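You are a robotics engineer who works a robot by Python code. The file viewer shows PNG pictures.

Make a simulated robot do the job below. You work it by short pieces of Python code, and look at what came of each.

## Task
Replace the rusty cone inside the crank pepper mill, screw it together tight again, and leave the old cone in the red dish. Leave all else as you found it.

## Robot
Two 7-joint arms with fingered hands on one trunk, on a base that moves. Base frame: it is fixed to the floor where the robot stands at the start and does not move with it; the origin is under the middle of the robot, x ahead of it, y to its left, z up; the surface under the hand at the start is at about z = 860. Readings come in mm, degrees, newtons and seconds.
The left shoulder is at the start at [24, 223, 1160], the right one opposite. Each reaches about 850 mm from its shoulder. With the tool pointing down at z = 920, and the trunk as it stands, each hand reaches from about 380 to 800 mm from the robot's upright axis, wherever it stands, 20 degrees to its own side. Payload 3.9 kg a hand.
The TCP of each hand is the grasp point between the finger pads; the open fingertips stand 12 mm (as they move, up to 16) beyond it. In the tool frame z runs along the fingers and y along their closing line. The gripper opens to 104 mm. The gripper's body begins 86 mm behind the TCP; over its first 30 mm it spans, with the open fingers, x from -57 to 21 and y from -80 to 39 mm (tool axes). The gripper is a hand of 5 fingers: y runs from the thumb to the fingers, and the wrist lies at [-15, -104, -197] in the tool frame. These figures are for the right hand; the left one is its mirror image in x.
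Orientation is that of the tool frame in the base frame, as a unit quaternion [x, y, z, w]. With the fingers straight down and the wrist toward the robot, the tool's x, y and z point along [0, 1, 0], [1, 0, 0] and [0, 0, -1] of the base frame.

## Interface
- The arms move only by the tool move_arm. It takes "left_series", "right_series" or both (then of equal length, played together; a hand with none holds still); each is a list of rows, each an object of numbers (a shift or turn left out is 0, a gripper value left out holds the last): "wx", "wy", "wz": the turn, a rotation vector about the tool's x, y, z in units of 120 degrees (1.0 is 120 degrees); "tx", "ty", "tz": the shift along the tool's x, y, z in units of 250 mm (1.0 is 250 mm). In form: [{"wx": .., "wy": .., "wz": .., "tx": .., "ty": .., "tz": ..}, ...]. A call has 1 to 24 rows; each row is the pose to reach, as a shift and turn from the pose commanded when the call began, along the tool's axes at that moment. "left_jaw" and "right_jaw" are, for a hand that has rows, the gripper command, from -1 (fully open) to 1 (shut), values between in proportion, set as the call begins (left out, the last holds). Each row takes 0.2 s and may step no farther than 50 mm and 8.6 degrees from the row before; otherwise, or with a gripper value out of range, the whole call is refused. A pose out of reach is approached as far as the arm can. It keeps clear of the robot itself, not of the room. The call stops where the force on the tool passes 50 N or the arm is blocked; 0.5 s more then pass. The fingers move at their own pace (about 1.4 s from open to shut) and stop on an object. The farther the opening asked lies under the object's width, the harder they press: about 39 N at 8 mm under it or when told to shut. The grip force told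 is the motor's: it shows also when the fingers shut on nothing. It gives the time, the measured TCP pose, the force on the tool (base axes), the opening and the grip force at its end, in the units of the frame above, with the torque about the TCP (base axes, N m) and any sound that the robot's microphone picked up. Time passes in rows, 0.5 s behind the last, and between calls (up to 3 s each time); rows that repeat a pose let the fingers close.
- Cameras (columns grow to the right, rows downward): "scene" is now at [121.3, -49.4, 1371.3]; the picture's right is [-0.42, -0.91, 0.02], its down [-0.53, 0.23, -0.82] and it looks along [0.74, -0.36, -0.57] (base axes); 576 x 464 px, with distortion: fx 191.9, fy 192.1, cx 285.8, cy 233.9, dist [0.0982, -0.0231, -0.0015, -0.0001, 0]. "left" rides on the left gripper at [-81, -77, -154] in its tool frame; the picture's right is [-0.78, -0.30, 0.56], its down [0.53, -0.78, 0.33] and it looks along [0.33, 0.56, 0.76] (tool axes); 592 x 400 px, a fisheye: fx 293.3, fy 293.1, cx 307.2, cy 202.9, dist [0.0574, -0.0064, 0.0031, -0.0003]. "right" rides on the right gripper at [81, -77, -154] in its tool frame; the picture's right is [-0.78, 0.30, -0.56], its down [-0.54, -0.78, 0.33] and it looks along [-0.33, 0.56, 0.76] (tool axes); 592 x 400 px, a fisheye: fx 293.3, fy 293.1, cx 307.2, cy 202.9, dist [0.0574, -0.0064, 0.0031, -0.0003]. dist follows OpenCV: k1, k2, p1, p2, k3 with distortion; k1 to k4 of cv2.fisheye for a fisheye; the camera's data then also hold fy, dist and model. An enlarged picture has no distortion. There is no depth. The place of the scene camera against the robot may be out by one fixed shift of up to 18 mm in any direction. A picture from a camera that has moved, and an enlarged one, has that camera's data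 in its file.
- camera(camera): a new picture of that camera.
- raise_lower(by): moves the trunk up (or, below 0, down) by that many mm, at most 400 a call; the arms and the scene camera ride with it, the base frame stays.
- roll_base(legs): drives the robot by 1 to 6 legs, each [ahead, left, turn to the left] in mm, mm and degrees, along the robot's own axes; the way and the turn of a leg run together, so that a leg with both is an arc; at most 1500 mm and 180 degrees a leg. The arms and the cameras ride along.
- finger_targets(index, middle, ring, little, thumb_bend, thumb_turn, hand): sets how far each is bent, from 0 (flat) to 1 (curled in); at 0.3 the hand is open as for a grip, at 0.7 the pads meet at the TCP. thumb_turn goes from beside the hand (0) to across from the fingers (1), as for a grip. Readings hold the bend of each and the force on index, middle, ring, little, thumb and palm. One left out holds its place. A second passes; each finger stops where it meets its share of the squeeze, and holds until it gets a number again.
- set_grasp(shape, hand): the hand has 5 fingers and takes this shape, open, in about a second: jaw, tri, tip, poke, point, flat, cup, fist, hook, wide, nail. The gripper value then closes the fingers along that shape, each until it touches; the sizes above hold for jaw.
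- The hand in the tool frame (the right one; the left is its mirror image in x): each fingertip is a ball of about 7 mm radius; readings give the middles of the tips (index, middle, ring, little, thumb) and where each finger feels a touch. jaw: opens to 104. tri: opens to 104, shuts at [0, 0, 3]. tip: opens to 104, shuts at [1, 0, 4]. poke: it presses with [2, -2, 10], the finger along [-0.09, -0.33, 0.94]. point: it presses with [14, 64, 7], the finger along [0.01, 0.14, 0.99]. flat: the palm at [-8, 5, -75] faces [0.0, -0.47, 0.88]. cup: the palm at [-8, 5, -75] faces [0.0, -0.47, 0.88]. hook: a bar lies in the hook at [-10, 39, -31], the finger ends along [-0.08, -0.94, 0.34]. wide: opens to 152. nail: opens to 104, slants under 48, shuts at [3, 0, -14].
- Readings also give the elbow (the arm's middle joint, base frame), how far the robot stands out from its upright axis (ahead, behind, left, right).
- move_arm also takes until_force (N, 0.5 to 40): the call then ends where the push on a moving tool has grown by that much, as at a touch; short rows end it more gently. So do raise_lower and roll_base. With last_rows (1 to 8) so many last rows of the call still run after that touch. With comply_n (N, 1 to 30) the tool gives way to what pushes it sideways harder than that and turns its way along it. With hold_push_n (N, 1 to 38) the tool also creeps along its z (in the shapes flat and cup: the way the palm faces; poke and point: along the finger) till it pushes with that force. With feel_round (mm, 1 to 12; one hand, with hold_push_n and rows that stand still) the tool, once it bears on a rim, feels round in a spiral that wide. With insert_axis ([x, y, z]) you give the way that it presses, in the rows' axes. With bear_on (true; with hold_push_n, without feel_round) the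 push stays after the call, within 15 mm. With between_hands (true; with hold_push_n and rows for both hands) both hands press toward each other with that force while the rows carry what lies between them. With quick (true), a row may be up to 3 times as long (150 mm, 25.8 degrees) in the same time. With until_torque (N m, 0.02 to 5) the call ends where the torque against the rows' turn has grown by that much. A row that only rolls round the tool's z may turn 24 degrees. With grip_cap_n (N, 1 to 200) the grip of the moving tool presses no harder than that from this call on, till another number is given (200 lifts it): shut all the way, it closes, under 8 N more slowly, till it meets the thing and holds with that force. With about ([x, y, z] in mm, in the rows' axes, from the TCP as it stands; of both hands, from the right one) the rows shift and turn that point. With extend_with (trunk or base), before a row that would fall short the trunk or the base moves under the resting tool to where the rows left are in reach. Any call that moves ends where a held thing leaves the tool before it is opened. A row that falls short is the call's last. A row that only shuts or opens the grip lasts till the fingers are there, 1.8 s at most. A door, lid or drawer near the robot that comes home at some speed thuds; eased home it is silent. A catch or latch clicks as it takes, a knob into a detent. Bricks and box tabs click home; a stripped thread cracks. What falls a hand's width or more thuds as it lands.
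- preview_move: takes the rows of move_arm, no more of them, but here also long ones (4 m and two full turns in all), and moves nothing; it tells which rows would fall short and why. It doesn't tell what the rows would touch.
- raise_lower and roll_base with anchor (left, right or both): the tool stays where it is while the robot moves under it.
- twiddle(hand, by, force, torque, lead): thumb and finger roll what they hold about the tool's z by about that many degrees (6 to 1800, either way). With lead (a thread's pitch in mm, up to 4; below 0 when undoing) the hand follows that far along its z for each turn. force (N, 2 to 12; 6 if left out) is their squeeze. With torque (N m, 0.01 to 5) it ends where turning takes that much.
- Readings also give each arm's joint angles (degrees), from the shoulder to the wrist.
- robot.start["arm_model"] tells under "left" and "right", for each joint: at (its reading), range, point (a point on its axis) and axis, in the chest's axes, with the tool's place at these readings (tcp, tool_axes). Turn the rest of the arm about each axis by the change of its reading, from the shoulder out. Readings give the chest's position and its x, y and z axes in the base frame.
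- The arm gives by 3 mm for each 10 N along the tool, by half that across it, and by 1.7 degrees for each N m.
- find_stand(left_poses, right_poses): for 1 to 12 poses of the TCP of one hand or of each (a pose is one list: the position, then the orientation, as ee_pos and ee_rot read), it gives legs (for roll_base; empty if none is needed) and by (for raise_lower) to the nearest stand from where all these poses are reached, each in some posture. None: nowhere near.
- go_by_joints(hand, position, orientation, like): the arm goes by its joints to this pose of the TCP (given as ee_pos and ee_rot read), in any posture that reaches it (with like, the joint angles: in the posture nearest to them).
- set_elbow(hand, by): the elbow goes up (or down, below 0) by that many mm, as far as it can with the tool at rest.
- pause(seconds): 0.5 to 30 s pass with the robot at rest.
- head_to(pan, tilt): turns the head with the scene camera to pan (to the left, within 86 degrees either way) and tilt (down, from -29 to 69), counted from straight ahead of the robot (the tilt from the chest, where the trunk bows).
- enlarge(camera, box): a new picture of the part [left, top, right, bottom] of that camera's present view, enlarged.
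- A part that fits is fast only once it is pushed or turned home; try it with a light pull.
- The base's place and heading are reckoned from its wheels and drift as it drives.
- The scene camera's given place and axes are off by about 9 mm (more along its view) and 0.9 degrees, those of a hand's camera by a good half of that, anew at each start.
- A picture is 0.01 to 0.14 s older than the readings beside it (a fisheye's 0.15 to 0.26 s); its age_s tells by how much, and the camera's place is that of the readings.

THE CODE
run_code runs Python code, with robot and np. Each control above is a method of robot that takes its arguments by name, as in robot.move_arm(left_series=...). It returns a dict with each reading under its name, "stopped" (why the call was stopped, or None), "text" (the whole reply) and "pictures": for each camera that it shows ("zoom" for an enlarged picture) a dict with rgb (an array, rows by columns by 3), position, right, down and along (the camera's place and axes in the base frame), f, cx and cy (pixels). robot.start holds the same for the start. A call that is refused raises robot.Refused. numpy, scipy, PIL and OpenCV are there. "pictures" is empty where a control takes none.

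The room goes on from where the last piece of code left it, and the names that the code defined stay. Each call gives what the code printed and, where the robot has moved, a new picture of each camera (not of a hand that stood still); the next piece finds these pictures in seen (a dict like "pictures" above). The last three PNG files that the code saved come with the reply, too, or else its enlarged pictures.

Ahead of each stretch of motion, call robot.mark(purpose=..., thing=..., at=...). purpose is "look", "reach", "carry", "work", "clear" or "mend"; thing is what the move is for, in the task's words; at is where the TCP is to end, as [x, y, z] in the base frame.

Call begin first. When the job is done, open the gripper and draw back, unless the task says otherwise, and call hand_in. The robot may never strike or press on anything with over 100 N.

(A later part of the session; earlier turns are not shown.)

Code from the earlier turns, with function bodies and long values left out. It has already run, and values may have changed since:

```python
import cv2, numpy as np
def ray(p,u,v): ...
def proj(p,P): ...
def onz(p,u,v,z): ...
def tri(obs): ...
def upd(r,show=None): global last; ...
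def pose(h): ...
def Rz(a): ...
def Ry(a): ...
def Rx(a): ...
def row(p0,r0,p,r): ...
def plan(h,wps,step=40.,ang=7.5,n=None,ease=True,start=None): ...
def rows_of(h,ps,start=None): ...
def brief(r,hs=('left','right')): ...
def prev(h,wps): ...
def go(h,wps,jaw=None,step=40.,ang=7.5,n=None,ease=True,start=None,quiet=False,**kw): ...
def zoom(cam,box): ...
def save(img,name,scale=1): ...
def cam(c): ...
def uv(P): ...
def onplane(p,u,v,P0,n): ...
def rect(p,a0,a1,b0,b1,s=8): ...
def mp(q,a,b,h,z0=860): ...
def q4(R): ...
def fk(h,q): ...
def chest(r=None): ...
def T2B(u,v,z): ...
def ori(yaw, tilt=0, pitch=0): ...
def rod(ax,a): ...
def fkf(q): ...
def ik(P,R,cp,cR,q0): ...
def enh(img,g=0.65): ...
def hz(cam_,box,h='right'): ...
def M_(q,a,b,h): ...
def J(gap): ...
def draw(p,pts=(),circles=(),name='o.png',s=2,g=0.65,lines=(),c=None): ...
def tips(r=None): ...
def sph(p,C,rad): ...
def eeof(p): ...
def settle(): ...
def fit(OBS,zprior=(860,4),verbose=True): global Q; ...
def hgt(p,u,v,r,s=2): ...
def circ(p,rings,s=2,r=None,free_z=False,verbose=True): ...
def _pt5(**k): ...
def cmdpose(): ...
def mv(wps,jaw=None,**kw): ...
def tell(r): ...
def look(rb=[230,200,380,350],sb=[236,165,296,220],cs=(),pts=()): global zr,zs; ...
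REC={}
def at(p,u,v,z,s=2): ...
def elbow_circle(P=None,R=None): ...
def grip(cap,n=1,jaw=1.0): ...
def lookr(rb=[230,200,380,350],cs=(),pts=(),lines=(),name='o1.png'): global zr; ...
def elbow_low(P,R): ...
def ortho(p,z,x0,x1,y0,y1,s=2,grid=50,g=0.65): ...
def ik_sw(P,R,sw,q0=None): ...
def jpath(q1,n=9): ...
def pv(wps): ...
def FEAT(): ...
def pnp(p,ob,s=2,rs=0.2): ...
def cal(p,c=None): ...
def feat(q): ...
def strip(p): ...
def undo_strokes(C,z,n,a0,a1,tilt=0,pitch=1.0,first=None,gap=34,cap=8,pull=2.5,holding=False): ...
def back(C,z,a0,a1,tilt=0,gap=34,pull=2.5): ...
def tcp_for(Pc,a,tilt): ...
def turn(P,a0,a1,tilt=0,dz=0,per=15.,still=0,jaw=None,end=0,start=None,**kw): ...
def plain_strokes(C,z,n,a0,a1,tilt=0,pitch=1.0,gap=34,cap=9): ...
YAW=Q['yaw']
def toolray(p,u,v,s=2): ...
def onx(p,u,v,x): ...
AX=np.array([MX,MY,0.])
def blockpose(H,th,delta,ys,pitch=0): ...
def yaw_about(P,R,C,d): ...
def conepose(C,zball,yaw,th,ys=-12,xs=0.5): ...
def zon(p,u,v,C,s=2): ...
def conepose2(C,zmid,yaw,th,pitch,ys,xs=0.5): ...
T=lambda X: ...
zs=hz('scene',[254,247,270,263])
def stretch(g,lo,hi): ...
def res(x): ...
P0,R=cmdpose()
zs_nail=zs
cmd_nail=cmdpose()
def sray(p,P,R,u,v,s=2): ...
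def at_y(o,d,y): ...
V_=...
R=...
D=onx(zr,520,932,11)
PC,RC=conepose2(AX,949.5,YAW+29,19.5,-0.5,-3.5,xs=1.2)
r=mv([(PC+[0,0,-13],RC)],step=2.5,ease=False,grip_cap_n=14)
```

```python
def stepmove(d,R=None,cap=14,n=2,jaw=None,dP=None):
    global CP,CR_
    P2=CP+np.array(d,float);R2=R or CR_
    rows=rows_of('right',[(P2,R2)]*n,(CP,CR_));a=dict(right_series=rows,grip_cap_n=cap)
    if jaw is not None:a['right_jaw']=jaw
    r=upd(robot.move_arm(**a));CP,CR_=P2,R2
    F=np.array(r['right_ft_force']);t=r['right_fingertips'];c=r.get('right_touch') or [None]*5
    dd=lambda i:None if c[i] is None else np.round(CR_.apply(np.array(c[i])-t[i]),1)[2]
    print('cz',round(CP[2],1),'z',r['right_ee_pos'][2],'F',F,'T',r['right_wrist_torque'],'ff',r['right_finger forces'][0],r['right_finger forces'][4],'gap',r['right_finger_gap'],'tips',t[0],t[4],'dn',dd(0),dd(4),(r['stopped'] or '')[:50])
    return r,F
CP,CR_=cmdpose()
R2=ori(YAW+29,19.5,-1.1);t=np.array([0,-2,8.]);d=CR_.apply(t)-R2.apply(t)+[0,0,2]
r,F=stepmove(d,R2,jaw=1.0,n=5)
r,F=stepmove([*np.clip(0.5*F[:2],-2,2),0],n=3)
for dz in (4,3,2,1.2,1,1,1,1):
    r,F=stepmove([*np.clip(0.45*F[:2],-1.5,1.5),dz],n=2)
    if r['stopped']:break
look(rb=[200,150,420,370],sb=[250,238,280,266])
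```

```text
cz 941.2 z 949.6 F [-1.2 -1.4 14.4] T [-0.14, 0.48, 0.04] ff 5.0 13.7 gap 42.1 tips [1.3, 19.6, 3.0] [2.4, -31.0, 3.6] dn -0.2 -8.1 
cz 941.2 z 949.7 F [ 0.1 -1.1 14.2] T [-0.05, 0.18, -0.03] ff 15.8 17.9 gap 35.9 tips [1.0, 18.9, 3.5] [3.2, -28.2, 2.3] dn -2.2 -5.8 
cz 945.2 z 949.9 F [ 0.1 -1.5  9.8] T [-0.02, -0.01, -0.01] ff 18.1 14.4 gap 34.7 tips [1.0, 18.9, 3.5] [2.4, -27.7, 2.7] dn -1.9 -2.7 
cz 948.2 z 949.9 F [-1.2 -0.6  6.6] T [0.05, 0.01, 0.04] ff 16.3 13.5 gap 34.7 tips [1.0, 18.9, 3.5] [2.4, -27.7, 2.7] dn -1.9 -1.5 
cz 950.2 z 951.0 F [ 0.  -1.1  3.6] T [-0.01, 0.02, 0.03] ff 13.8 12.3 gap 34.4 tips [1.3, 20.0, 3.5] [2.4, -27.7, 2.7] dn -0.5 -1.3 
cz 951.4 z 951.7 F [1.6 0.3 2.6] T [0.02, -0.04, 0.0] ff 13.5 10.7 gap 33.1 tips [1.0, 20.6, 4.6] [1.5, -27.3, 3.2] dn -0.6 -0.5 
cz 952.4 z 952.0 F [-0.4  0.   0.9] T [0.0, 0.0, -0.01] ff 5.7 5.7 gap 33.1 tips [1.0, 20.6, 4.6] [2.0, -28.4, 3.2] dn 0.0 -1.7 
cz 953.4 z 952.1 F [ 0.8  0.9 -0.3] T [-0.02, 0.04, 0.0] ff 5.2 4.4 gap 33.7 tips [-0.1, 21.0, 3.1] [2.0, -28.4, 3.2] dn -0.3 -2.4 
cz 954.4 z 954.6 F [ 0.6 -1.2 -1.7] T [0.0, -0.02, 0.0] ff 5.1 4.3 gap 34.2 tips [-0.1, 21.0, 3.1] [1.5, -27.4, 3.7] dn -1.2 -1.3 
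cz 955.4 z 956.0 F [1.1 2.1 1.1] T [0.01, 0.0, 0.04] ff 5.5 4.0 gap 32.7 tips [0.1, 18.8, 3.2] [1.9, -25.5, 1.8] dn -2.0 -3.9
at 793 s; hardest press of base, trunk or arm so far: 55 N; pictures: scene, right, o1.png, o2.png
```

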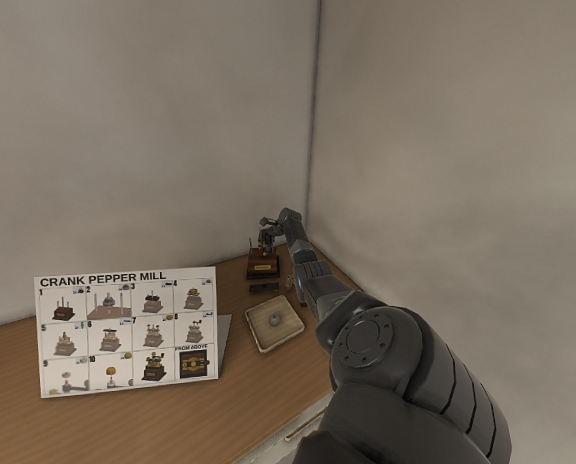

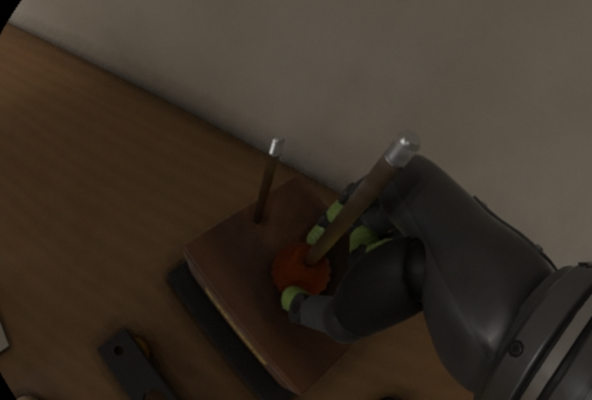

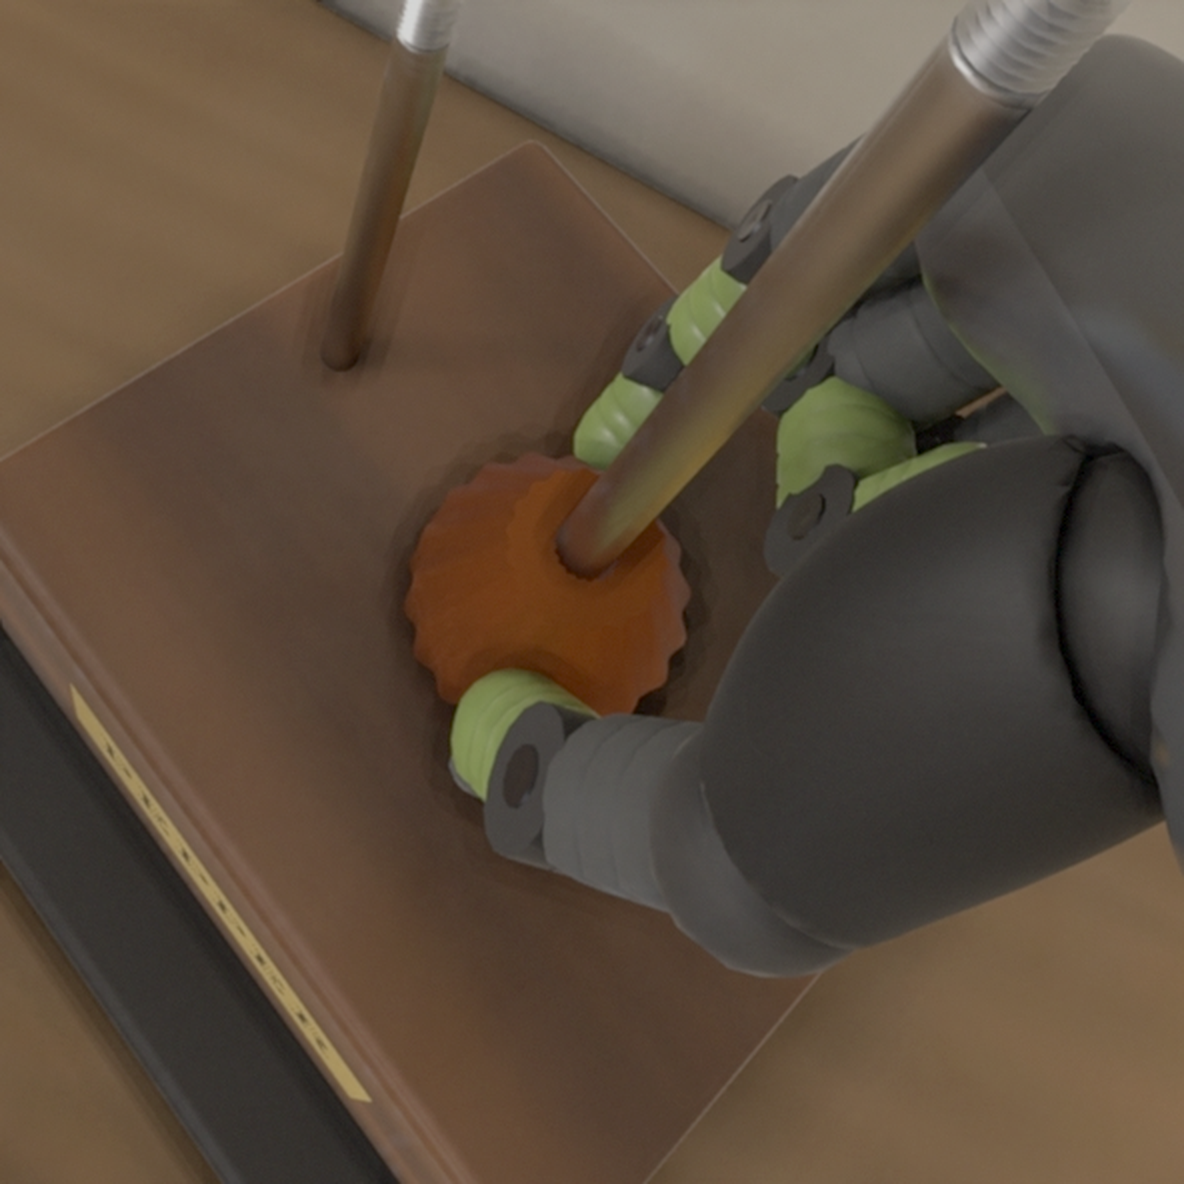

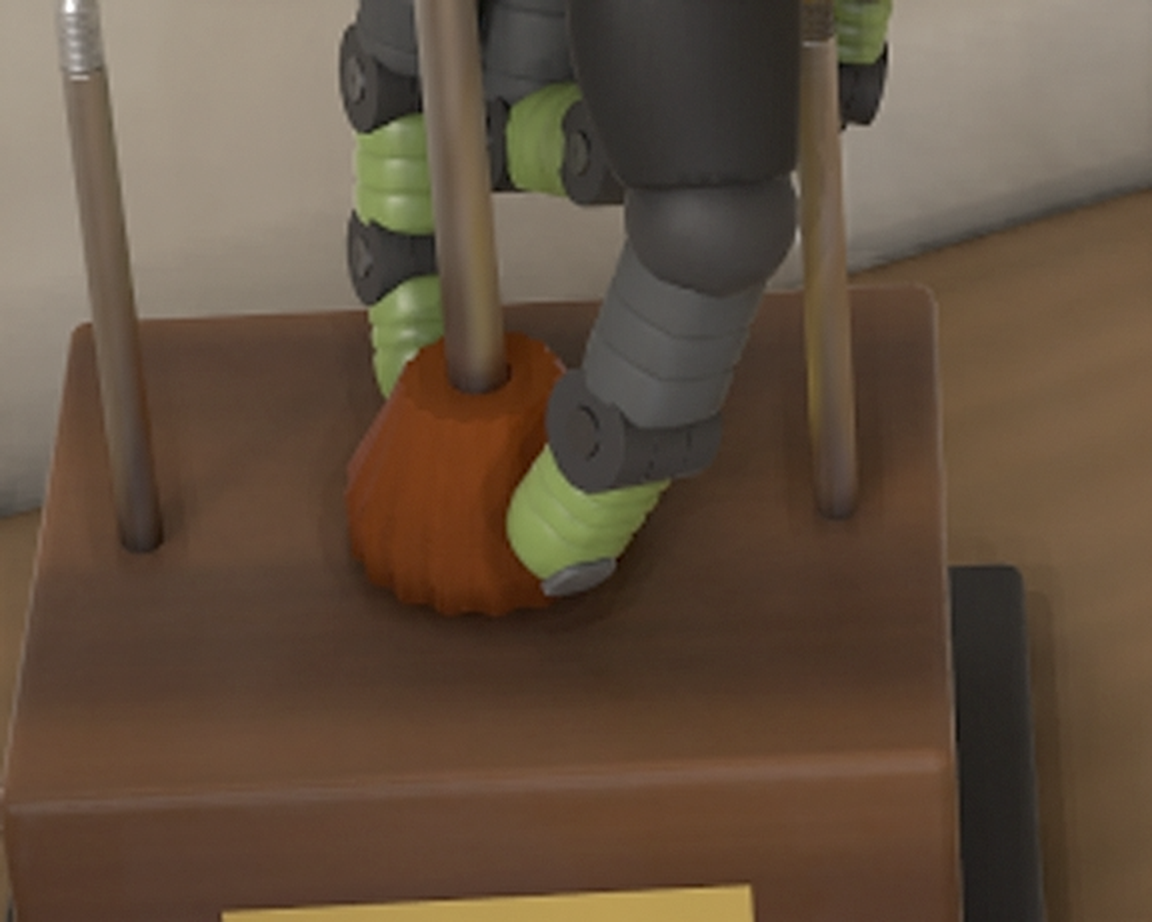

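```python
print(r['text'])
print(robot.start.get('text','')[:3000])
```

```text
time: 792.7
left_ee_pos: [284.1, 427.0, 1162.1]
left_ee_rot: [0.577, 0.817, -0.002, 0.0]
left_ft_force: [0.1, -0.3, -0.5]
left_wrist_torque: [0.01, 0.01, 0.0]
left_finger_gap: 103.7
left_grasp_force: 0.1
left_shape: jaw
left_bend: [0.3, 0.3, 0.3, 0.3, 0.3, 0.97]
left_finger forces: [0.0, 0.1, 0.0, 0.0, 0.0, 0.0]
left_fingertips: [[-7.0, 57.3, 3.0], [11.2, 58.1, 3.5], [27.0, 60.4, -0.9], [43.6, 57.1, -19.8], [0.5, -59.4, 1.8]]
left_joint angles: [71.8, 26.6, -49.1, 103.7, 57.9, -93.5, 30.5]
left_elbow: [-67.7, 466.8, 1192.4]
right_ee_pos: [835.1, -40.9, 956.0]
right_ee_rot: [0.549, 0.818, 0.086, -0.147]
right_ft_force: [1.1, 2.1, 1.1]
right_wrist_torque: [0.01, 0.0, 0.04]
right_finger_gap: 32.7
right_grasp_force: 6.5
right_shape: tip
right_bend: [0.6, 1.0, 1.0, 1.0, 0.55, 1.0]
right_finger forces: [5.5, 0.1, 0.2, 0.0, 4.0, 0.0]
right_fingertips: [[0.1, 18.8, 3.2], [-7.8, -1.8, -59.0], [-25.8, -4.2, -66.5], [-36.5, -5.1, -70.8], [1.9, -25.5, 1.8]]
right_touch: [[-0.9, 15.5, 5.0], -, -, -, [0.4, -19.6, 5.3]]
right_joint angles: [41.9, 42.7, 30.8, 43.0, 35.2, -72.3, -18.3]
right_elbow: [467.5, -148.1, 1110.2]
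right joints allow a turn about the tool's z of: [80.0, -20.0]
trunk travel left (down, up): [-387.0, 4.0]
robot x, y, heading: [11.0, 9.6, 49.4]
stands out: [578.0, 303.0, 430.0, 749.0]
chest position: [-7.4, -13.7, 1272.7]
chest axes: [[0.6502, 0.7598, -0.002], [-0.7598, 0.6502, 0.0016], [0.0025, 0.0005, 1.0]]
head pan, tilt: [-60.1, 32.0]
hardest press of base, trunk or arm so far: 55 N
stops so far: 1
time: 0.0
left_ee_pos: [419.8, 125.1, 1044.8]
left_ee_rot: [0.707, 0.707, -0.001, -0.001]
left_ft_force: [0.7, 0.7, 0.4]
left_wrist_torque: [-0.01, 0.02, -0.01]
left_finger_gap: 103.7
left_grasp_force: 0.0
left_shape: jaw
left_bend: [0.3, 0.3, 0.3, 0.3, 0.3, 0.97]
left_finger forces: [0.1, 0.0, 0.0, 0.0, 0.0, 0.0]
left_fingertips: [[-7.0, 57.3, 3.0], [11.2, 58.1, 3.5], [27.0, 60.4, -0.9], [43.6, 57.1, -19.8], [0.5, -59.4, 1.8]]
left_joint angles: [73.7, 34.3, -50.0, 128.2, 53.5, -115.2, 69.1]
left_elbow: [295.1, 395.3, 1077.9]
right_ee_pos: [427.6, -241.4, 1107.2]
right_ee_rot: [0.708, 0.706, 0.0, -0.002]
right_ft_force: [-0.4, -0.4, 0.2]
right_wrist_torque: [-0.01, 0.01, 0.01]
right_finger_gap: 103.6
right_grasp_force: 0.1
right_shape: jaw
right_bend: [0.3, 0.3, 0.3, 0.3, 0.3, 0.97]
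right_finger forces: [0.0, 0.0, 0.0, 0.0, 0.0, 0.1]
right_fingertips: [[5.6, 57.8, 2.7], [-10.7, 59.9, 3.6], [-29.0, 59.3, 0.3], [-43.5, 57.1, -18.9], [-0.4, -58.8, 2.0]]
right_joint angles: [72.5, 47.9, -31.6, 123.8, 64.1, -115.2, 51.1]
right_elbow: [245.0, -457.0, 1099.1]
trunk travel left (down, up): [-276.0, 115.0]
robot x, y, heading: [-1.6, -3.2, -0.1]
stands out: [503.0, 381.0, 471.0, 539.0]
chest position: [-15.2, 0.1, 1160.5]
chest axes: [[0.9987, 0.0, -0.0506], [0.0, 1.0, 0.0005], [0.0506, -0.0005, 0.9987]]
head pan, tilt: [-24.9, 32.2]
at 793 s; hardest press of base, trunk or arm so far: 55 N; pictures: none, as the robot has not moved
```

```python
PC,RC=conepose2(AX,949.5,YAW+29,19.5,-0.6,-3.5,xs=1.0);print(PC,CP)
robot.mark(purpose='mend',thing='rusty cone',at=list(map(float,PC)))
r=mv([(PC+[0,0,4],RC)],jaw=J(50),n=2,ease=False,grip_cap_n=12)
r=mv([(PC+[0,0,-4],RC)],step=1.0,ease=False,until_force=2.5,grip_cap_n=12)
print(r['right_fingertips'],r['right_finger forces'],r.get('right_touch'))
CP,CR_=cmdpose()
r,F=stepmove([0,0,-0.8 if max(r['right_finger forces'])<1.5 else 0],cap=12,n=7,jaw=1.0)
print(r['right_grasp_force'])
look(rb=[200,150,420,370],sb=[250,238,280,266])
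```

```text
[835.4 -38.5 952.3] [835.  -41.2 955.4]
t 794.3 stopped: None
right pos [835.2, -38.3, 956.5] y [0.924, 0.381, -0.013] z [-0.14, 0.308, -0.941] F [-0.8, -0.9, 0.8] T [0.0, 0.01, 0.02] gap 49.7 grip 0.1 ff [0.0, 0.1, 0.0, 0.0, 0.0, 0.0]
   joints [41.3, 42.3, 31.1, 43.8, 35.4, -72.1, -18.2] elbow [467.2, -152.1, 1109.6]
   settled [836.3 -38.3 956.7] elbow uv [ 402. -282. 1110.] tips [0.1, 31.9, 3.8] [0.3, -33.0, 3.0]
    ["right joints allow a turn about the tool's z of: [80.0, -20.0]", 'hardest press of base, trunk or arm so far: 55 N', 'stops so far: 1']
t 796.3 stopped: stopped in row 8 (right hand): the force on the tool changed by as much as was asked; the commanded pose now lies on the row's line, as far along as the tool got
right pos [836.0, -38.9, 952.9] y [0.924, 0.383, -0.009] z [-0.136, 0.307, -0.942] F [-0.2, -0.8, 2.1] T [0.02, -0.07, 0.0] gap 48.2 grip 0.0 ff [2.0, 0.0, 0.0, 0.0, 0.0, 0.0]
   joints [41.4, 42.3, 31.2, 43.0, 35.6, -71.3, -18.8] elbow [467.3, -148.4, 1109.2]
   settled [835.4 -38.7 952.5] elbow uv [ 403. -279. 1109.] tips [0.1, 31.9, 3.8] [0.3, -33.0, 3.0]
    ["right joints allow a turn about the tool's z of: [80.0, -20.0]", 'hardest press of base, trunk or arm so far: 55 N', 'stops so far: 1', "stopped in row 8 (right hand): the force on the tool changed by as much as was asked; the commanded pose now lies on the row's line, as far along as the tool got"]
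[[0.1, 31.9, 3.8], [-9.0, -3.5, -47.4], [-25.6, -7.4, -56.2], [-36.0, -7.9, -62.2], [0.3, -33.0, 3.0]] [2.0, 0.0, 0.0, 0.0, 0.0, 0.0] [[-4.9, 34.6, 10.4], None, None, None, None]
cz 951.6 z 952.5 F [1.2 0.7 1.6] T [0.0, -0.02, 0.01] ff 6.4 4.3 gap 33.2 tips [1.6, 19.8, 3.7] [-1.0, -28.4, 2.9] dn -3.3 -0.7 
5.0
at 799 s; hardest press of base, trunk or arm so far: 55 N; pictures: scene, right, o1.png, o2.png
```

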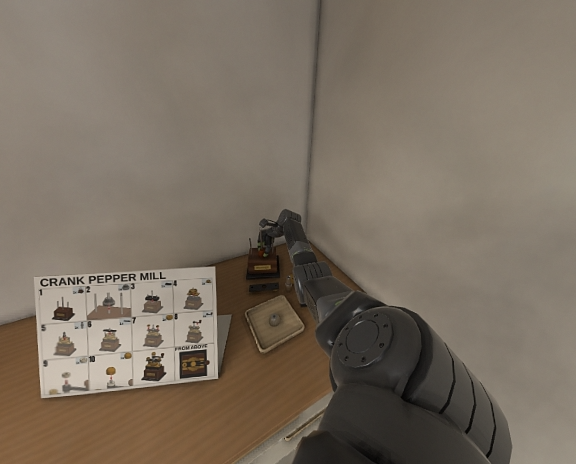

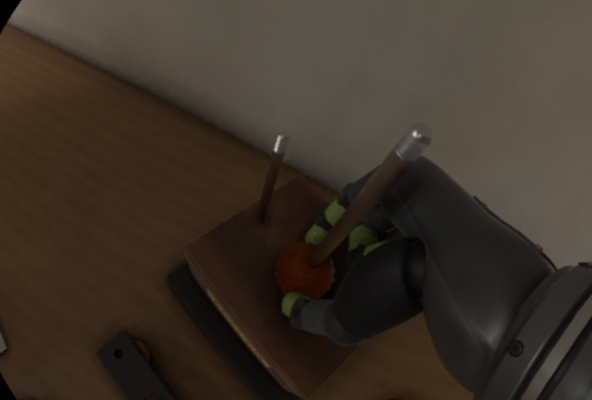

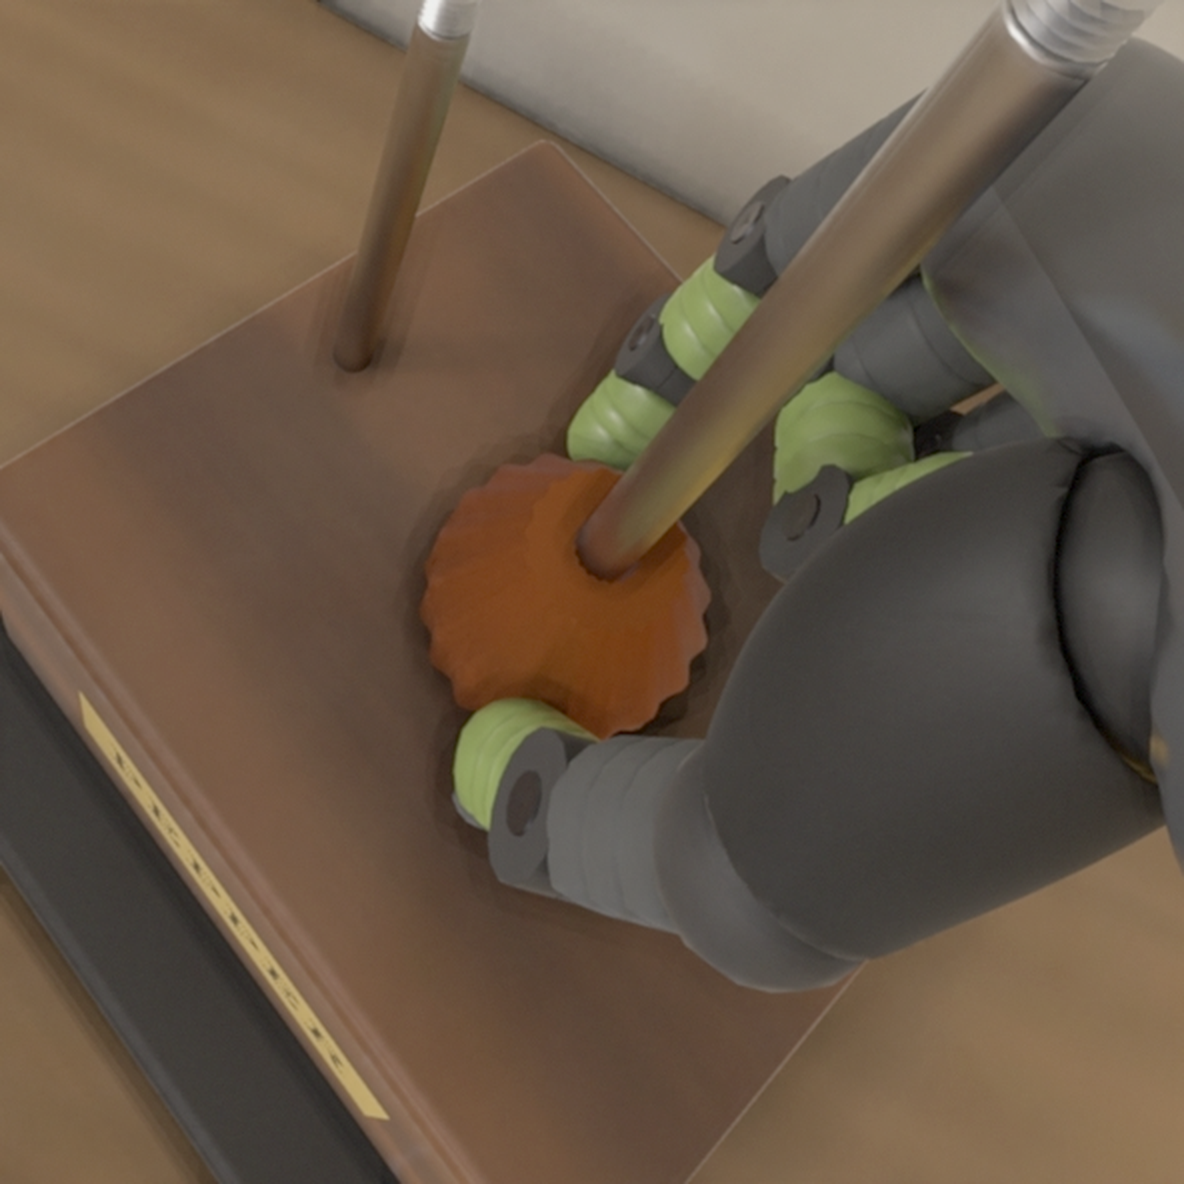

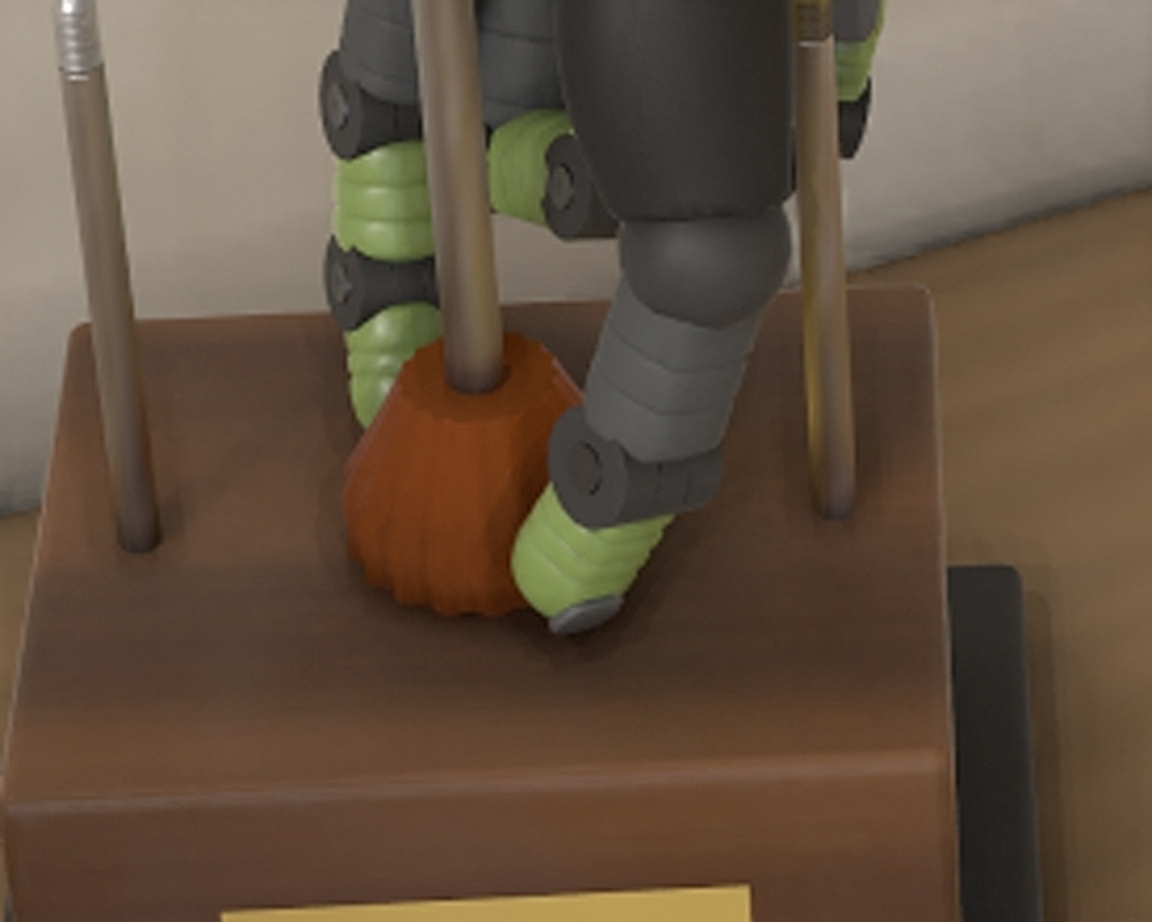

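```python
for i,dz in enumerate((2,1.5,1.5)):
    r,F=stepmove([0.6,0.35,dz] if i==0 else [0,0,dz],cap=12,n=2)
    print('   grip',r['right_grasp_force'])
look(rb=[200,150,420,370],sb=[250,238,280,266])
```

```text
cz 953.6 z 953.4 F [-1.   0.4 -0.8] T [-0.03, 0.0, 0.02] ff 4.1 3.9 gap 33.1 tips [1.6, 19.8, 3.7] [-1.0, -28.4, 2.9] dn -0.4 -1.3 
   grip 5.7
cz 955.1 z 955.0 F [ 0.8  0.7 -1.7] T [-0.06, 0.02, 0.0] ff 4.1 2.9 gap 32.5 tips [1.6, 19.8, 3.7] [-1.0, -28.4, 2.9] dn -2.4 -2.5 
   grip 5.2
cz 956.6 z 957.9 F [-0.2 -0.4  0.5] T [0.01, 0.01, 0.01] ff 3.7 3.7 gap 31.0 tips [1.1, 17.8, 4.4] [1.0, -27.2, 3.3] dn -1.4 -2.8 
   grip 4.9
at 801 s; hardest press of base, trunk or arm so far: 55 N; pictures: scene, right, o1.png, o2.png
```

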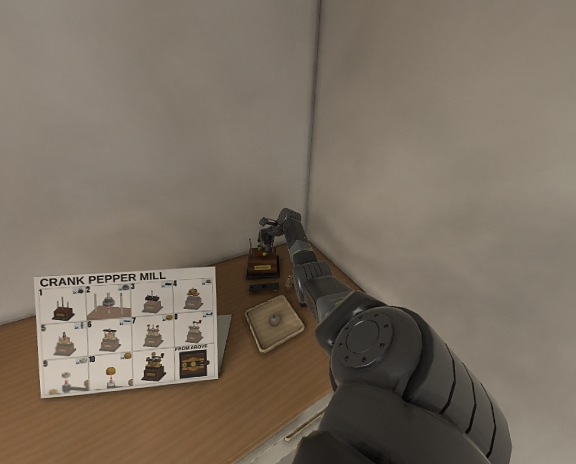

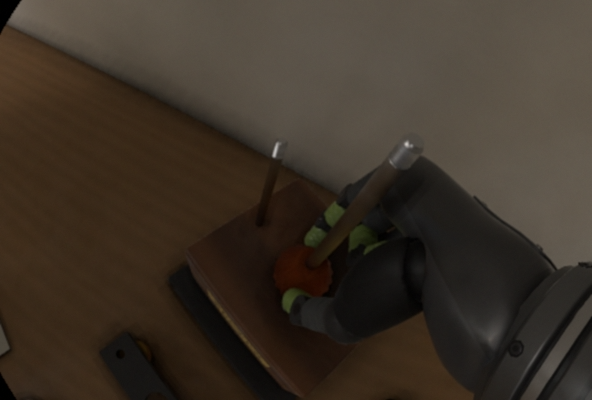

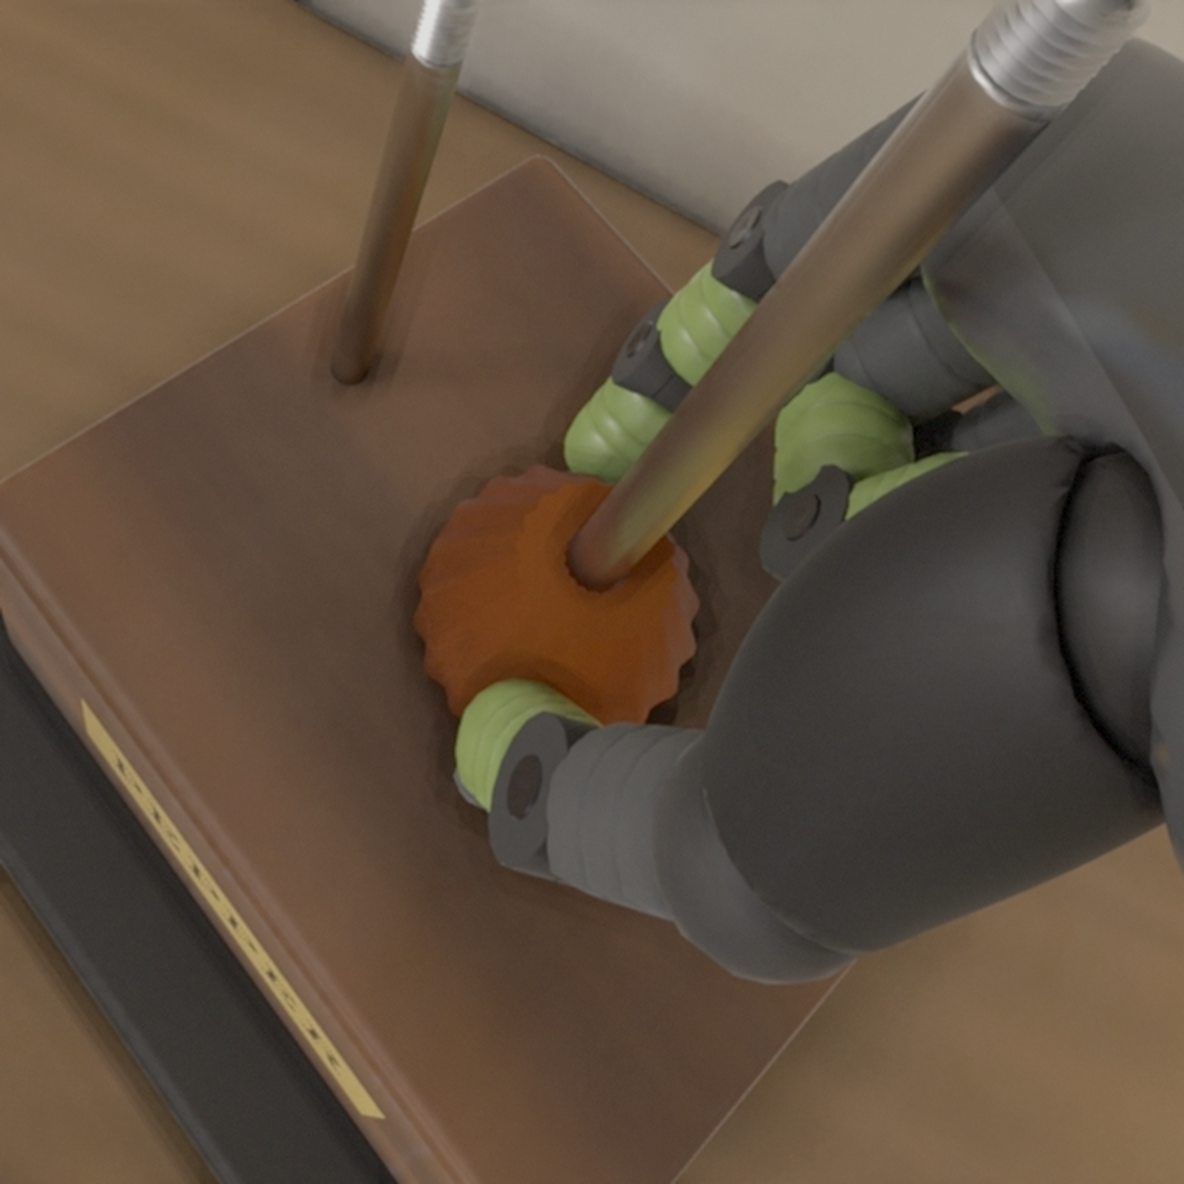

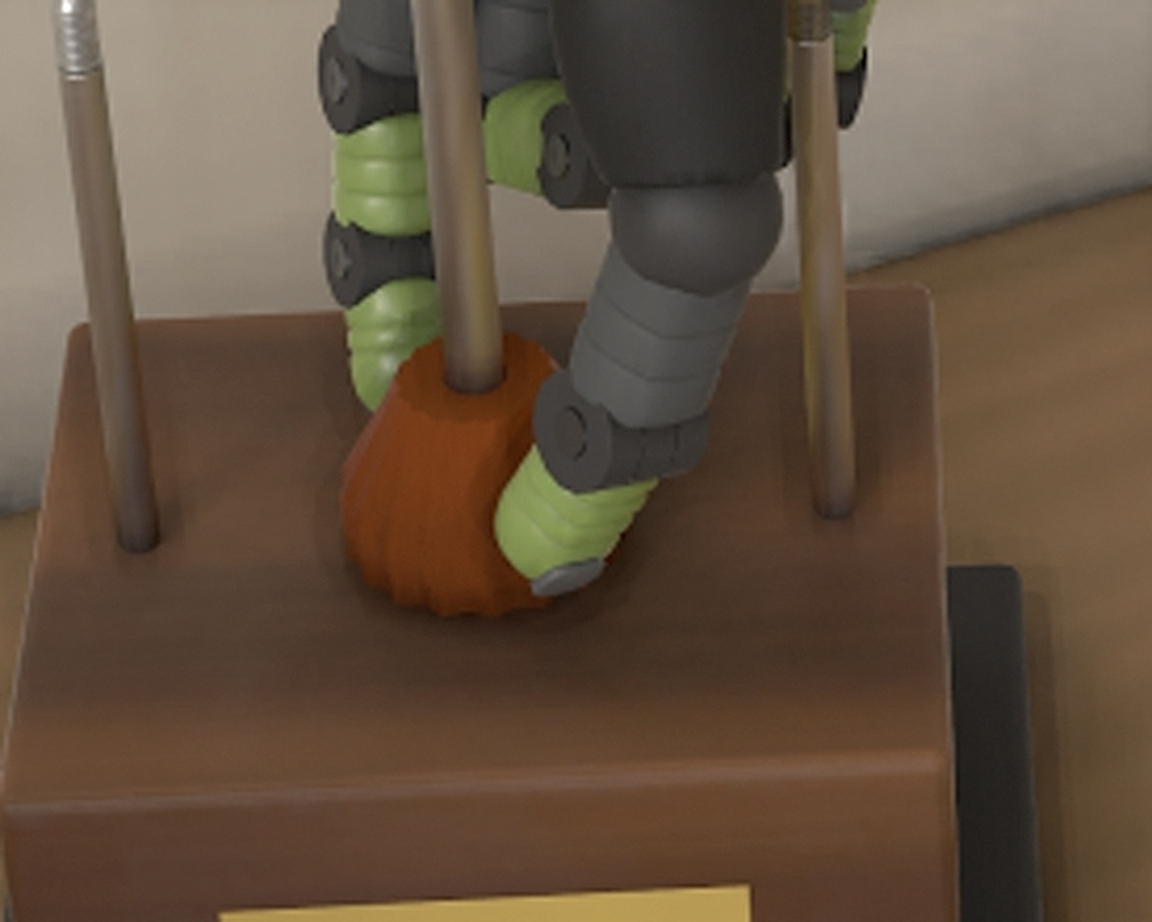

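```python
robot.mark(purpose='mend',thing='rusty cone',at=list(map(float,PC)))
CP,CR_=cmdpose()
R2=ori(YAW+29,19.5,-0.8)
r,F=stepmove([0,0,-0.5],R2,cap=15,n=1,jaw=J(46))
r=mv([(np.array([PC[0],PC[1],944.]),R2)],step=2.5,ease=False,grip_cap_n=15);print(r['right_finger forces'])
CP,CR_=cmdpose()
r,F=stepmove([0,0,0],cap=15,n=6,jaw=1.0);print('   grip',r['right_grasp_force'])
r,F=stepmove([*np.clip(0.5*F[:2],-2,2),0],cap=15,n=3);print('   grip',r['right_grasp_force'])
r=tell(robot.finger_targets(hand='right',little=1.0))
print(r['right_fingertips'],r['right_bend'],r['right_finger forces'],r.get('right_touch'),r['right_shape'])
look(rb=[200,150,420,370],sb=[250,238,280,266])
```

```text
cz 956.8 z 957.8 F [ 0.1 -0.4 -0.2] T [-0.01, -0.02, 0.0] ff 0.1 0.1 gap 34.2 tips [0.7, 20.4, 3.7] [1.1, -29.4, 3.1] dn None None 
t 803.5 stopped: None
right pos [836.3, -40.4, 952.2] y [0.925, 0.38, -0.008] z [-0.135, 0.309, -0.942] F [0.0, -0.9, 11.2] T [-0.08, 0.31, 0.06] gap 46.6 grip 0.1 ff [1.5, 0.0, 0.0, 0.1, 10.0, 0.1]
   joints [42.0, 42.5, 31.0, 41.7, 35.7, -70.6, -19.3] elbow [466.1, -150.1, 1109.8]
   settled [838.  -39.6 952.5] elbow uv [ 402. -280. 1110.] tips [0.4, 29.8, 4.3] [-0.3, -30.9, 2.9]
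    ["right joints allow a turn about the tool's z of: [80.0, -20.0]", 'hardest press of base, trunk or arm so far: 55 N', 'stops so far: 1']
[1.5, 0.0, 0.0, 0.1, 10.0, 0.1]
cz 944.2 z 951.9 F [ 2.2 -1.3  9.8] T [-0.05, -0.01, -0.03] ff 14.6 12.9 gap 32.8 tips [0.0, 18.4, 3.8] [0.8, -29.0, 2.9] dn -3.5 -4.4 
   grip 14.7
cz 944.2 z 952.0 F [-0.2  0.  11.5] T [-0.05, 0.09, 0.04] ff 18.2 18.5 gap 32.6 tips [0.1, 18.4, 2.5] [0.8, -29.0, 2.9] dn -3.8 -3.5 
   grip 14.8
t 807.2 stopped: None
right pos [836.9, -40.5, 952.3] y [0.925, 0.38, -0.009] z [-0.136, 0.31, -0.941] F [-0.8, -0.3, 10.8] T [-0.09, 0.15, -0.02] gap 32.5 grip 18.1 ff [16.6, 0.0, 0.0, 0.1, 19.8, 0.0]
   joints [42.4, 42.7, 30.8, 40.8, 35.6, -70.4, -19.5] elbow [471.3, -152.2, 1112.8]
   settled [837.6 -40.1 951.4] tips [0.8, 18.1, 4.0] [2.2, -29.2, 3.2]
    ['hardest press of base, trunk or arm so far: 55 N', 'stops so far: 1']
[[0.8, 18.1, 4.0], [-8.3, -2.1, -59.2], [-25.0, -5.1, -64.5], [-35.9, -8.9, -68.1], [2.2, -29.2, 3.2]] [0.61, 1.0, 1.0, 1.0, 0.55, 1.0] [16.6, 0.0, 0.0, 0.1, 19.8, 0.0] [[-0.3, 15.4, 5.4], None, None, None, [-0.2, -25.1, 6.6]] fingers
at 807 s; hardest press of base, trunk or arm so far: 55 N; pictures: scene, right, o1.png, o2.png
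```

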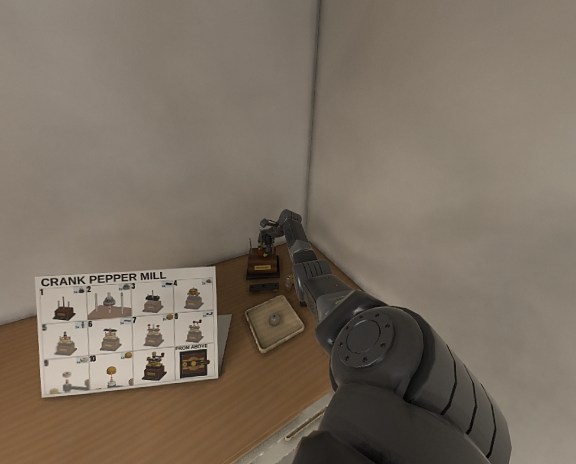

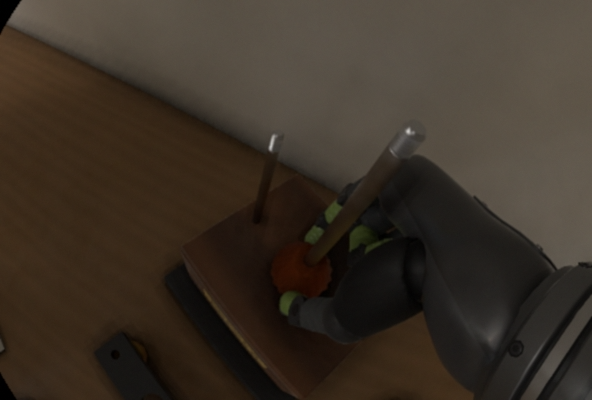

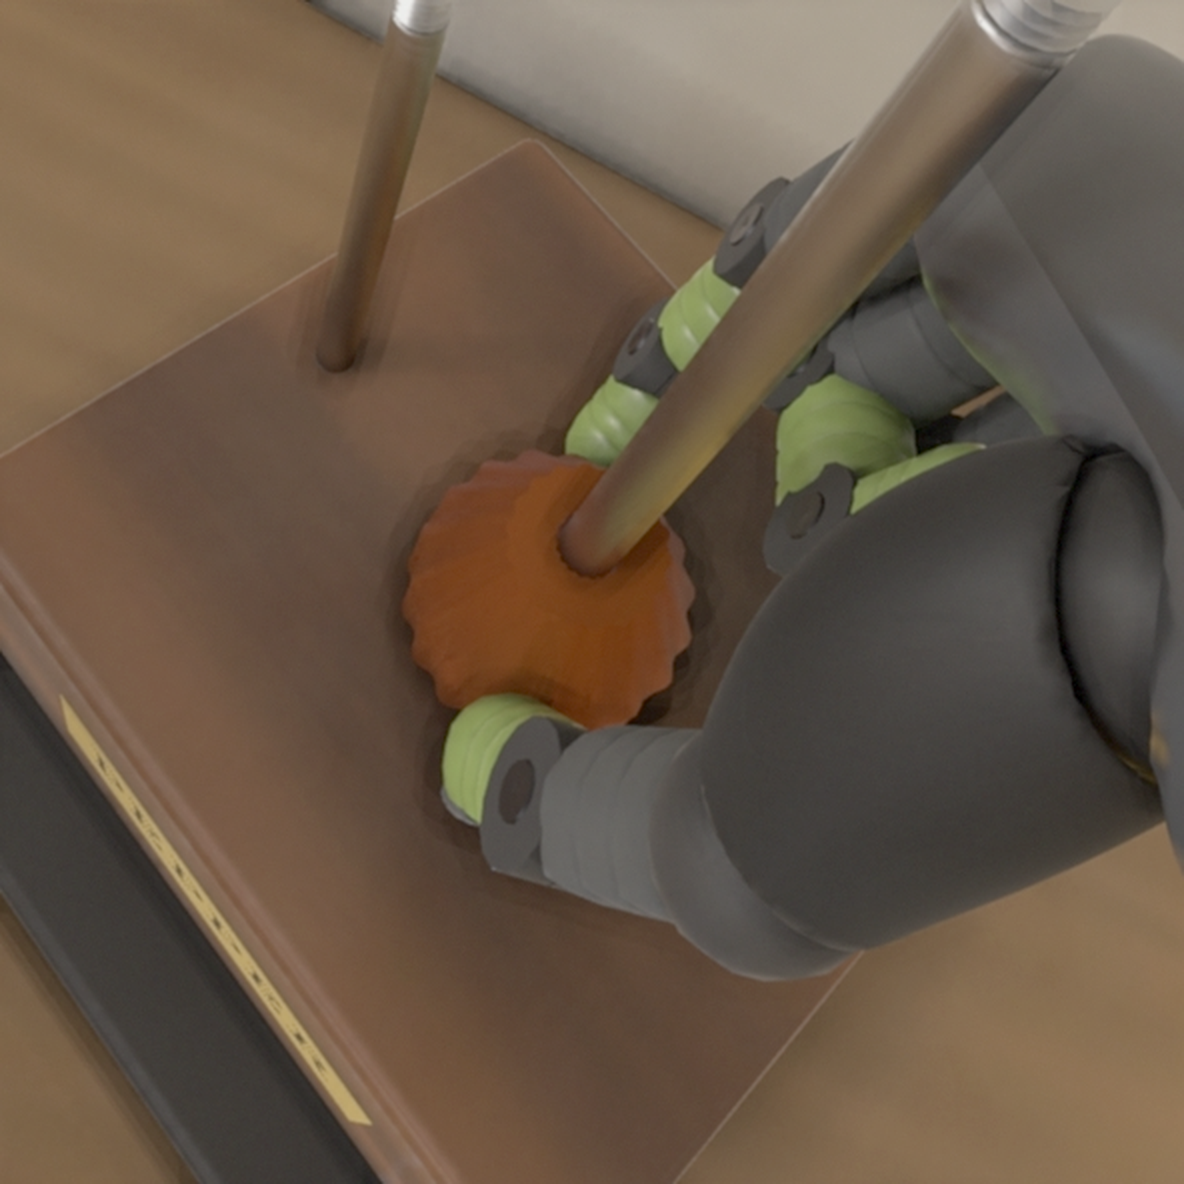

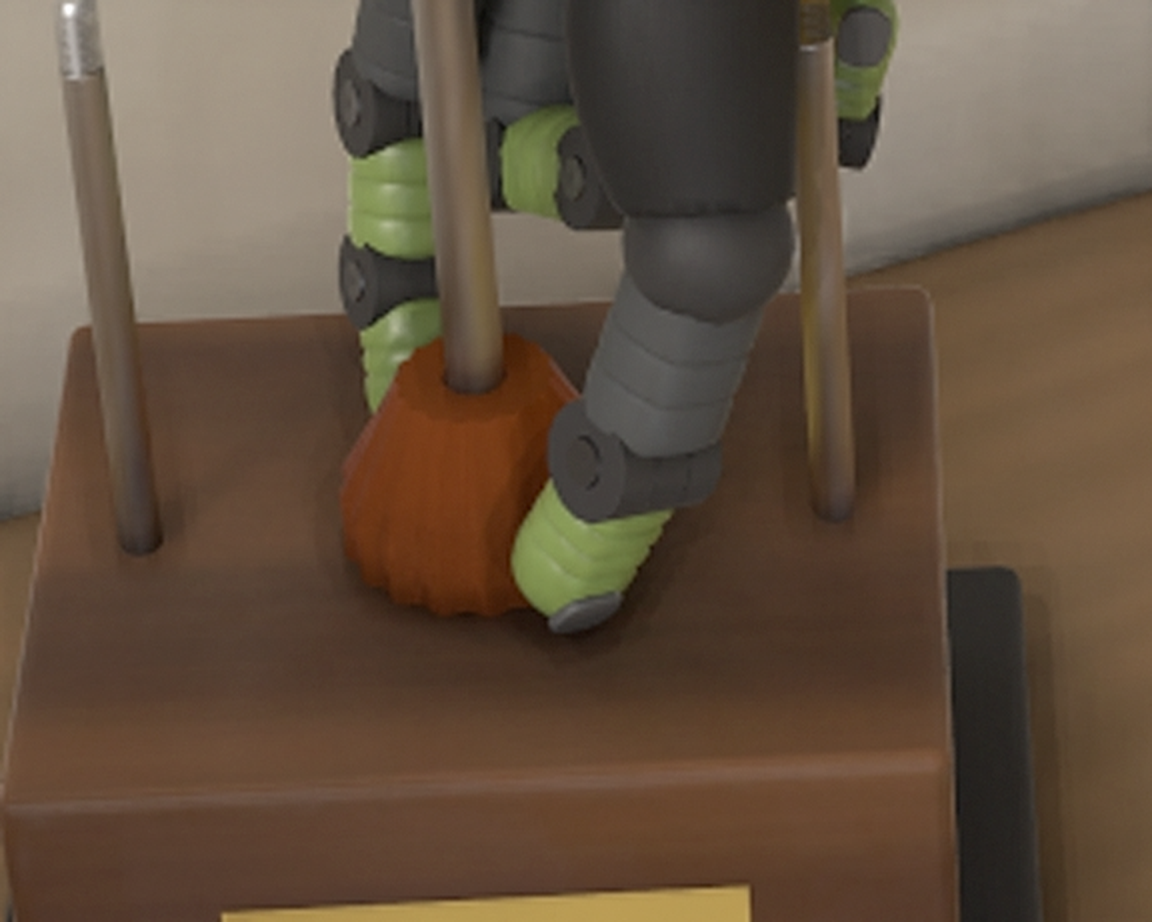

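```python
robot.mark(purpose='carry',thing='rusty cone',at=[float(CP[0]),float(CP[1]),1110.])
F=np.array(r['right_ft_force'])
for i,dz in enumerate((5,3,2,2,2)):
    r,F=stepmove([*np.clip(0.4*F[:2],-1,1),dz],cap=15,n=2)
    if r['stopped']:break
look(rb=[200,150,420,370],sb=[250,238,280,266])
```

```text
cz 949.2 z 952.4 F [0.3 0.2 4.8] T [-0.02, 0.09, -0.05] ff 14.9 14.6 gap 32.5 tips [0.8, 18.1, 4.0] [0.6, -28.3, 2.2] dn -1.6 -2.7 
cz 952.2 z 951.7 F [ 0.2 -0.2  0.4] T [-0.05, 0.05, 0.0] ff 11.6 11.6 gap 32.6 tips [0.7, 18.6, 3.5] [0.6, -28.3, 2.2] dn -0.9 -1.7 
cz 954.2 z 953.6 F [ 0.4 -0.1 -0.6] T [-0.01, -0.02, -0.01] ff 11.4 10.4 gap 32.6 tips [0.7, 18.6, 3.5] [-0.1, -27.8, 2.6] dn -0.5 -3.1 
cz 956.2 z 957.1 F [ 0.4  0.6 -1.1] T [0.01, 0.02, -0.04] ff 11.1 10.0 gap 31.9 tips [0.7, 18.6, 3.5] [-0.1, -27.8, 2.6] dn -1.2 -2.7 
cz 958.2 z 957.6 F [ 1.   0.3 -2.4] T [-0.01, 0.04, -0.04] ff 10.2 9.6 gap 31.8 tips [0.7, 18.6, 3.5] [-1.3, -28.1, 3.6] dn -0.6 -1.4
at 810 s; hardest press of base, trunk or arm so far: 55 N; pictures: scene, right, o1.png, o2.png
```

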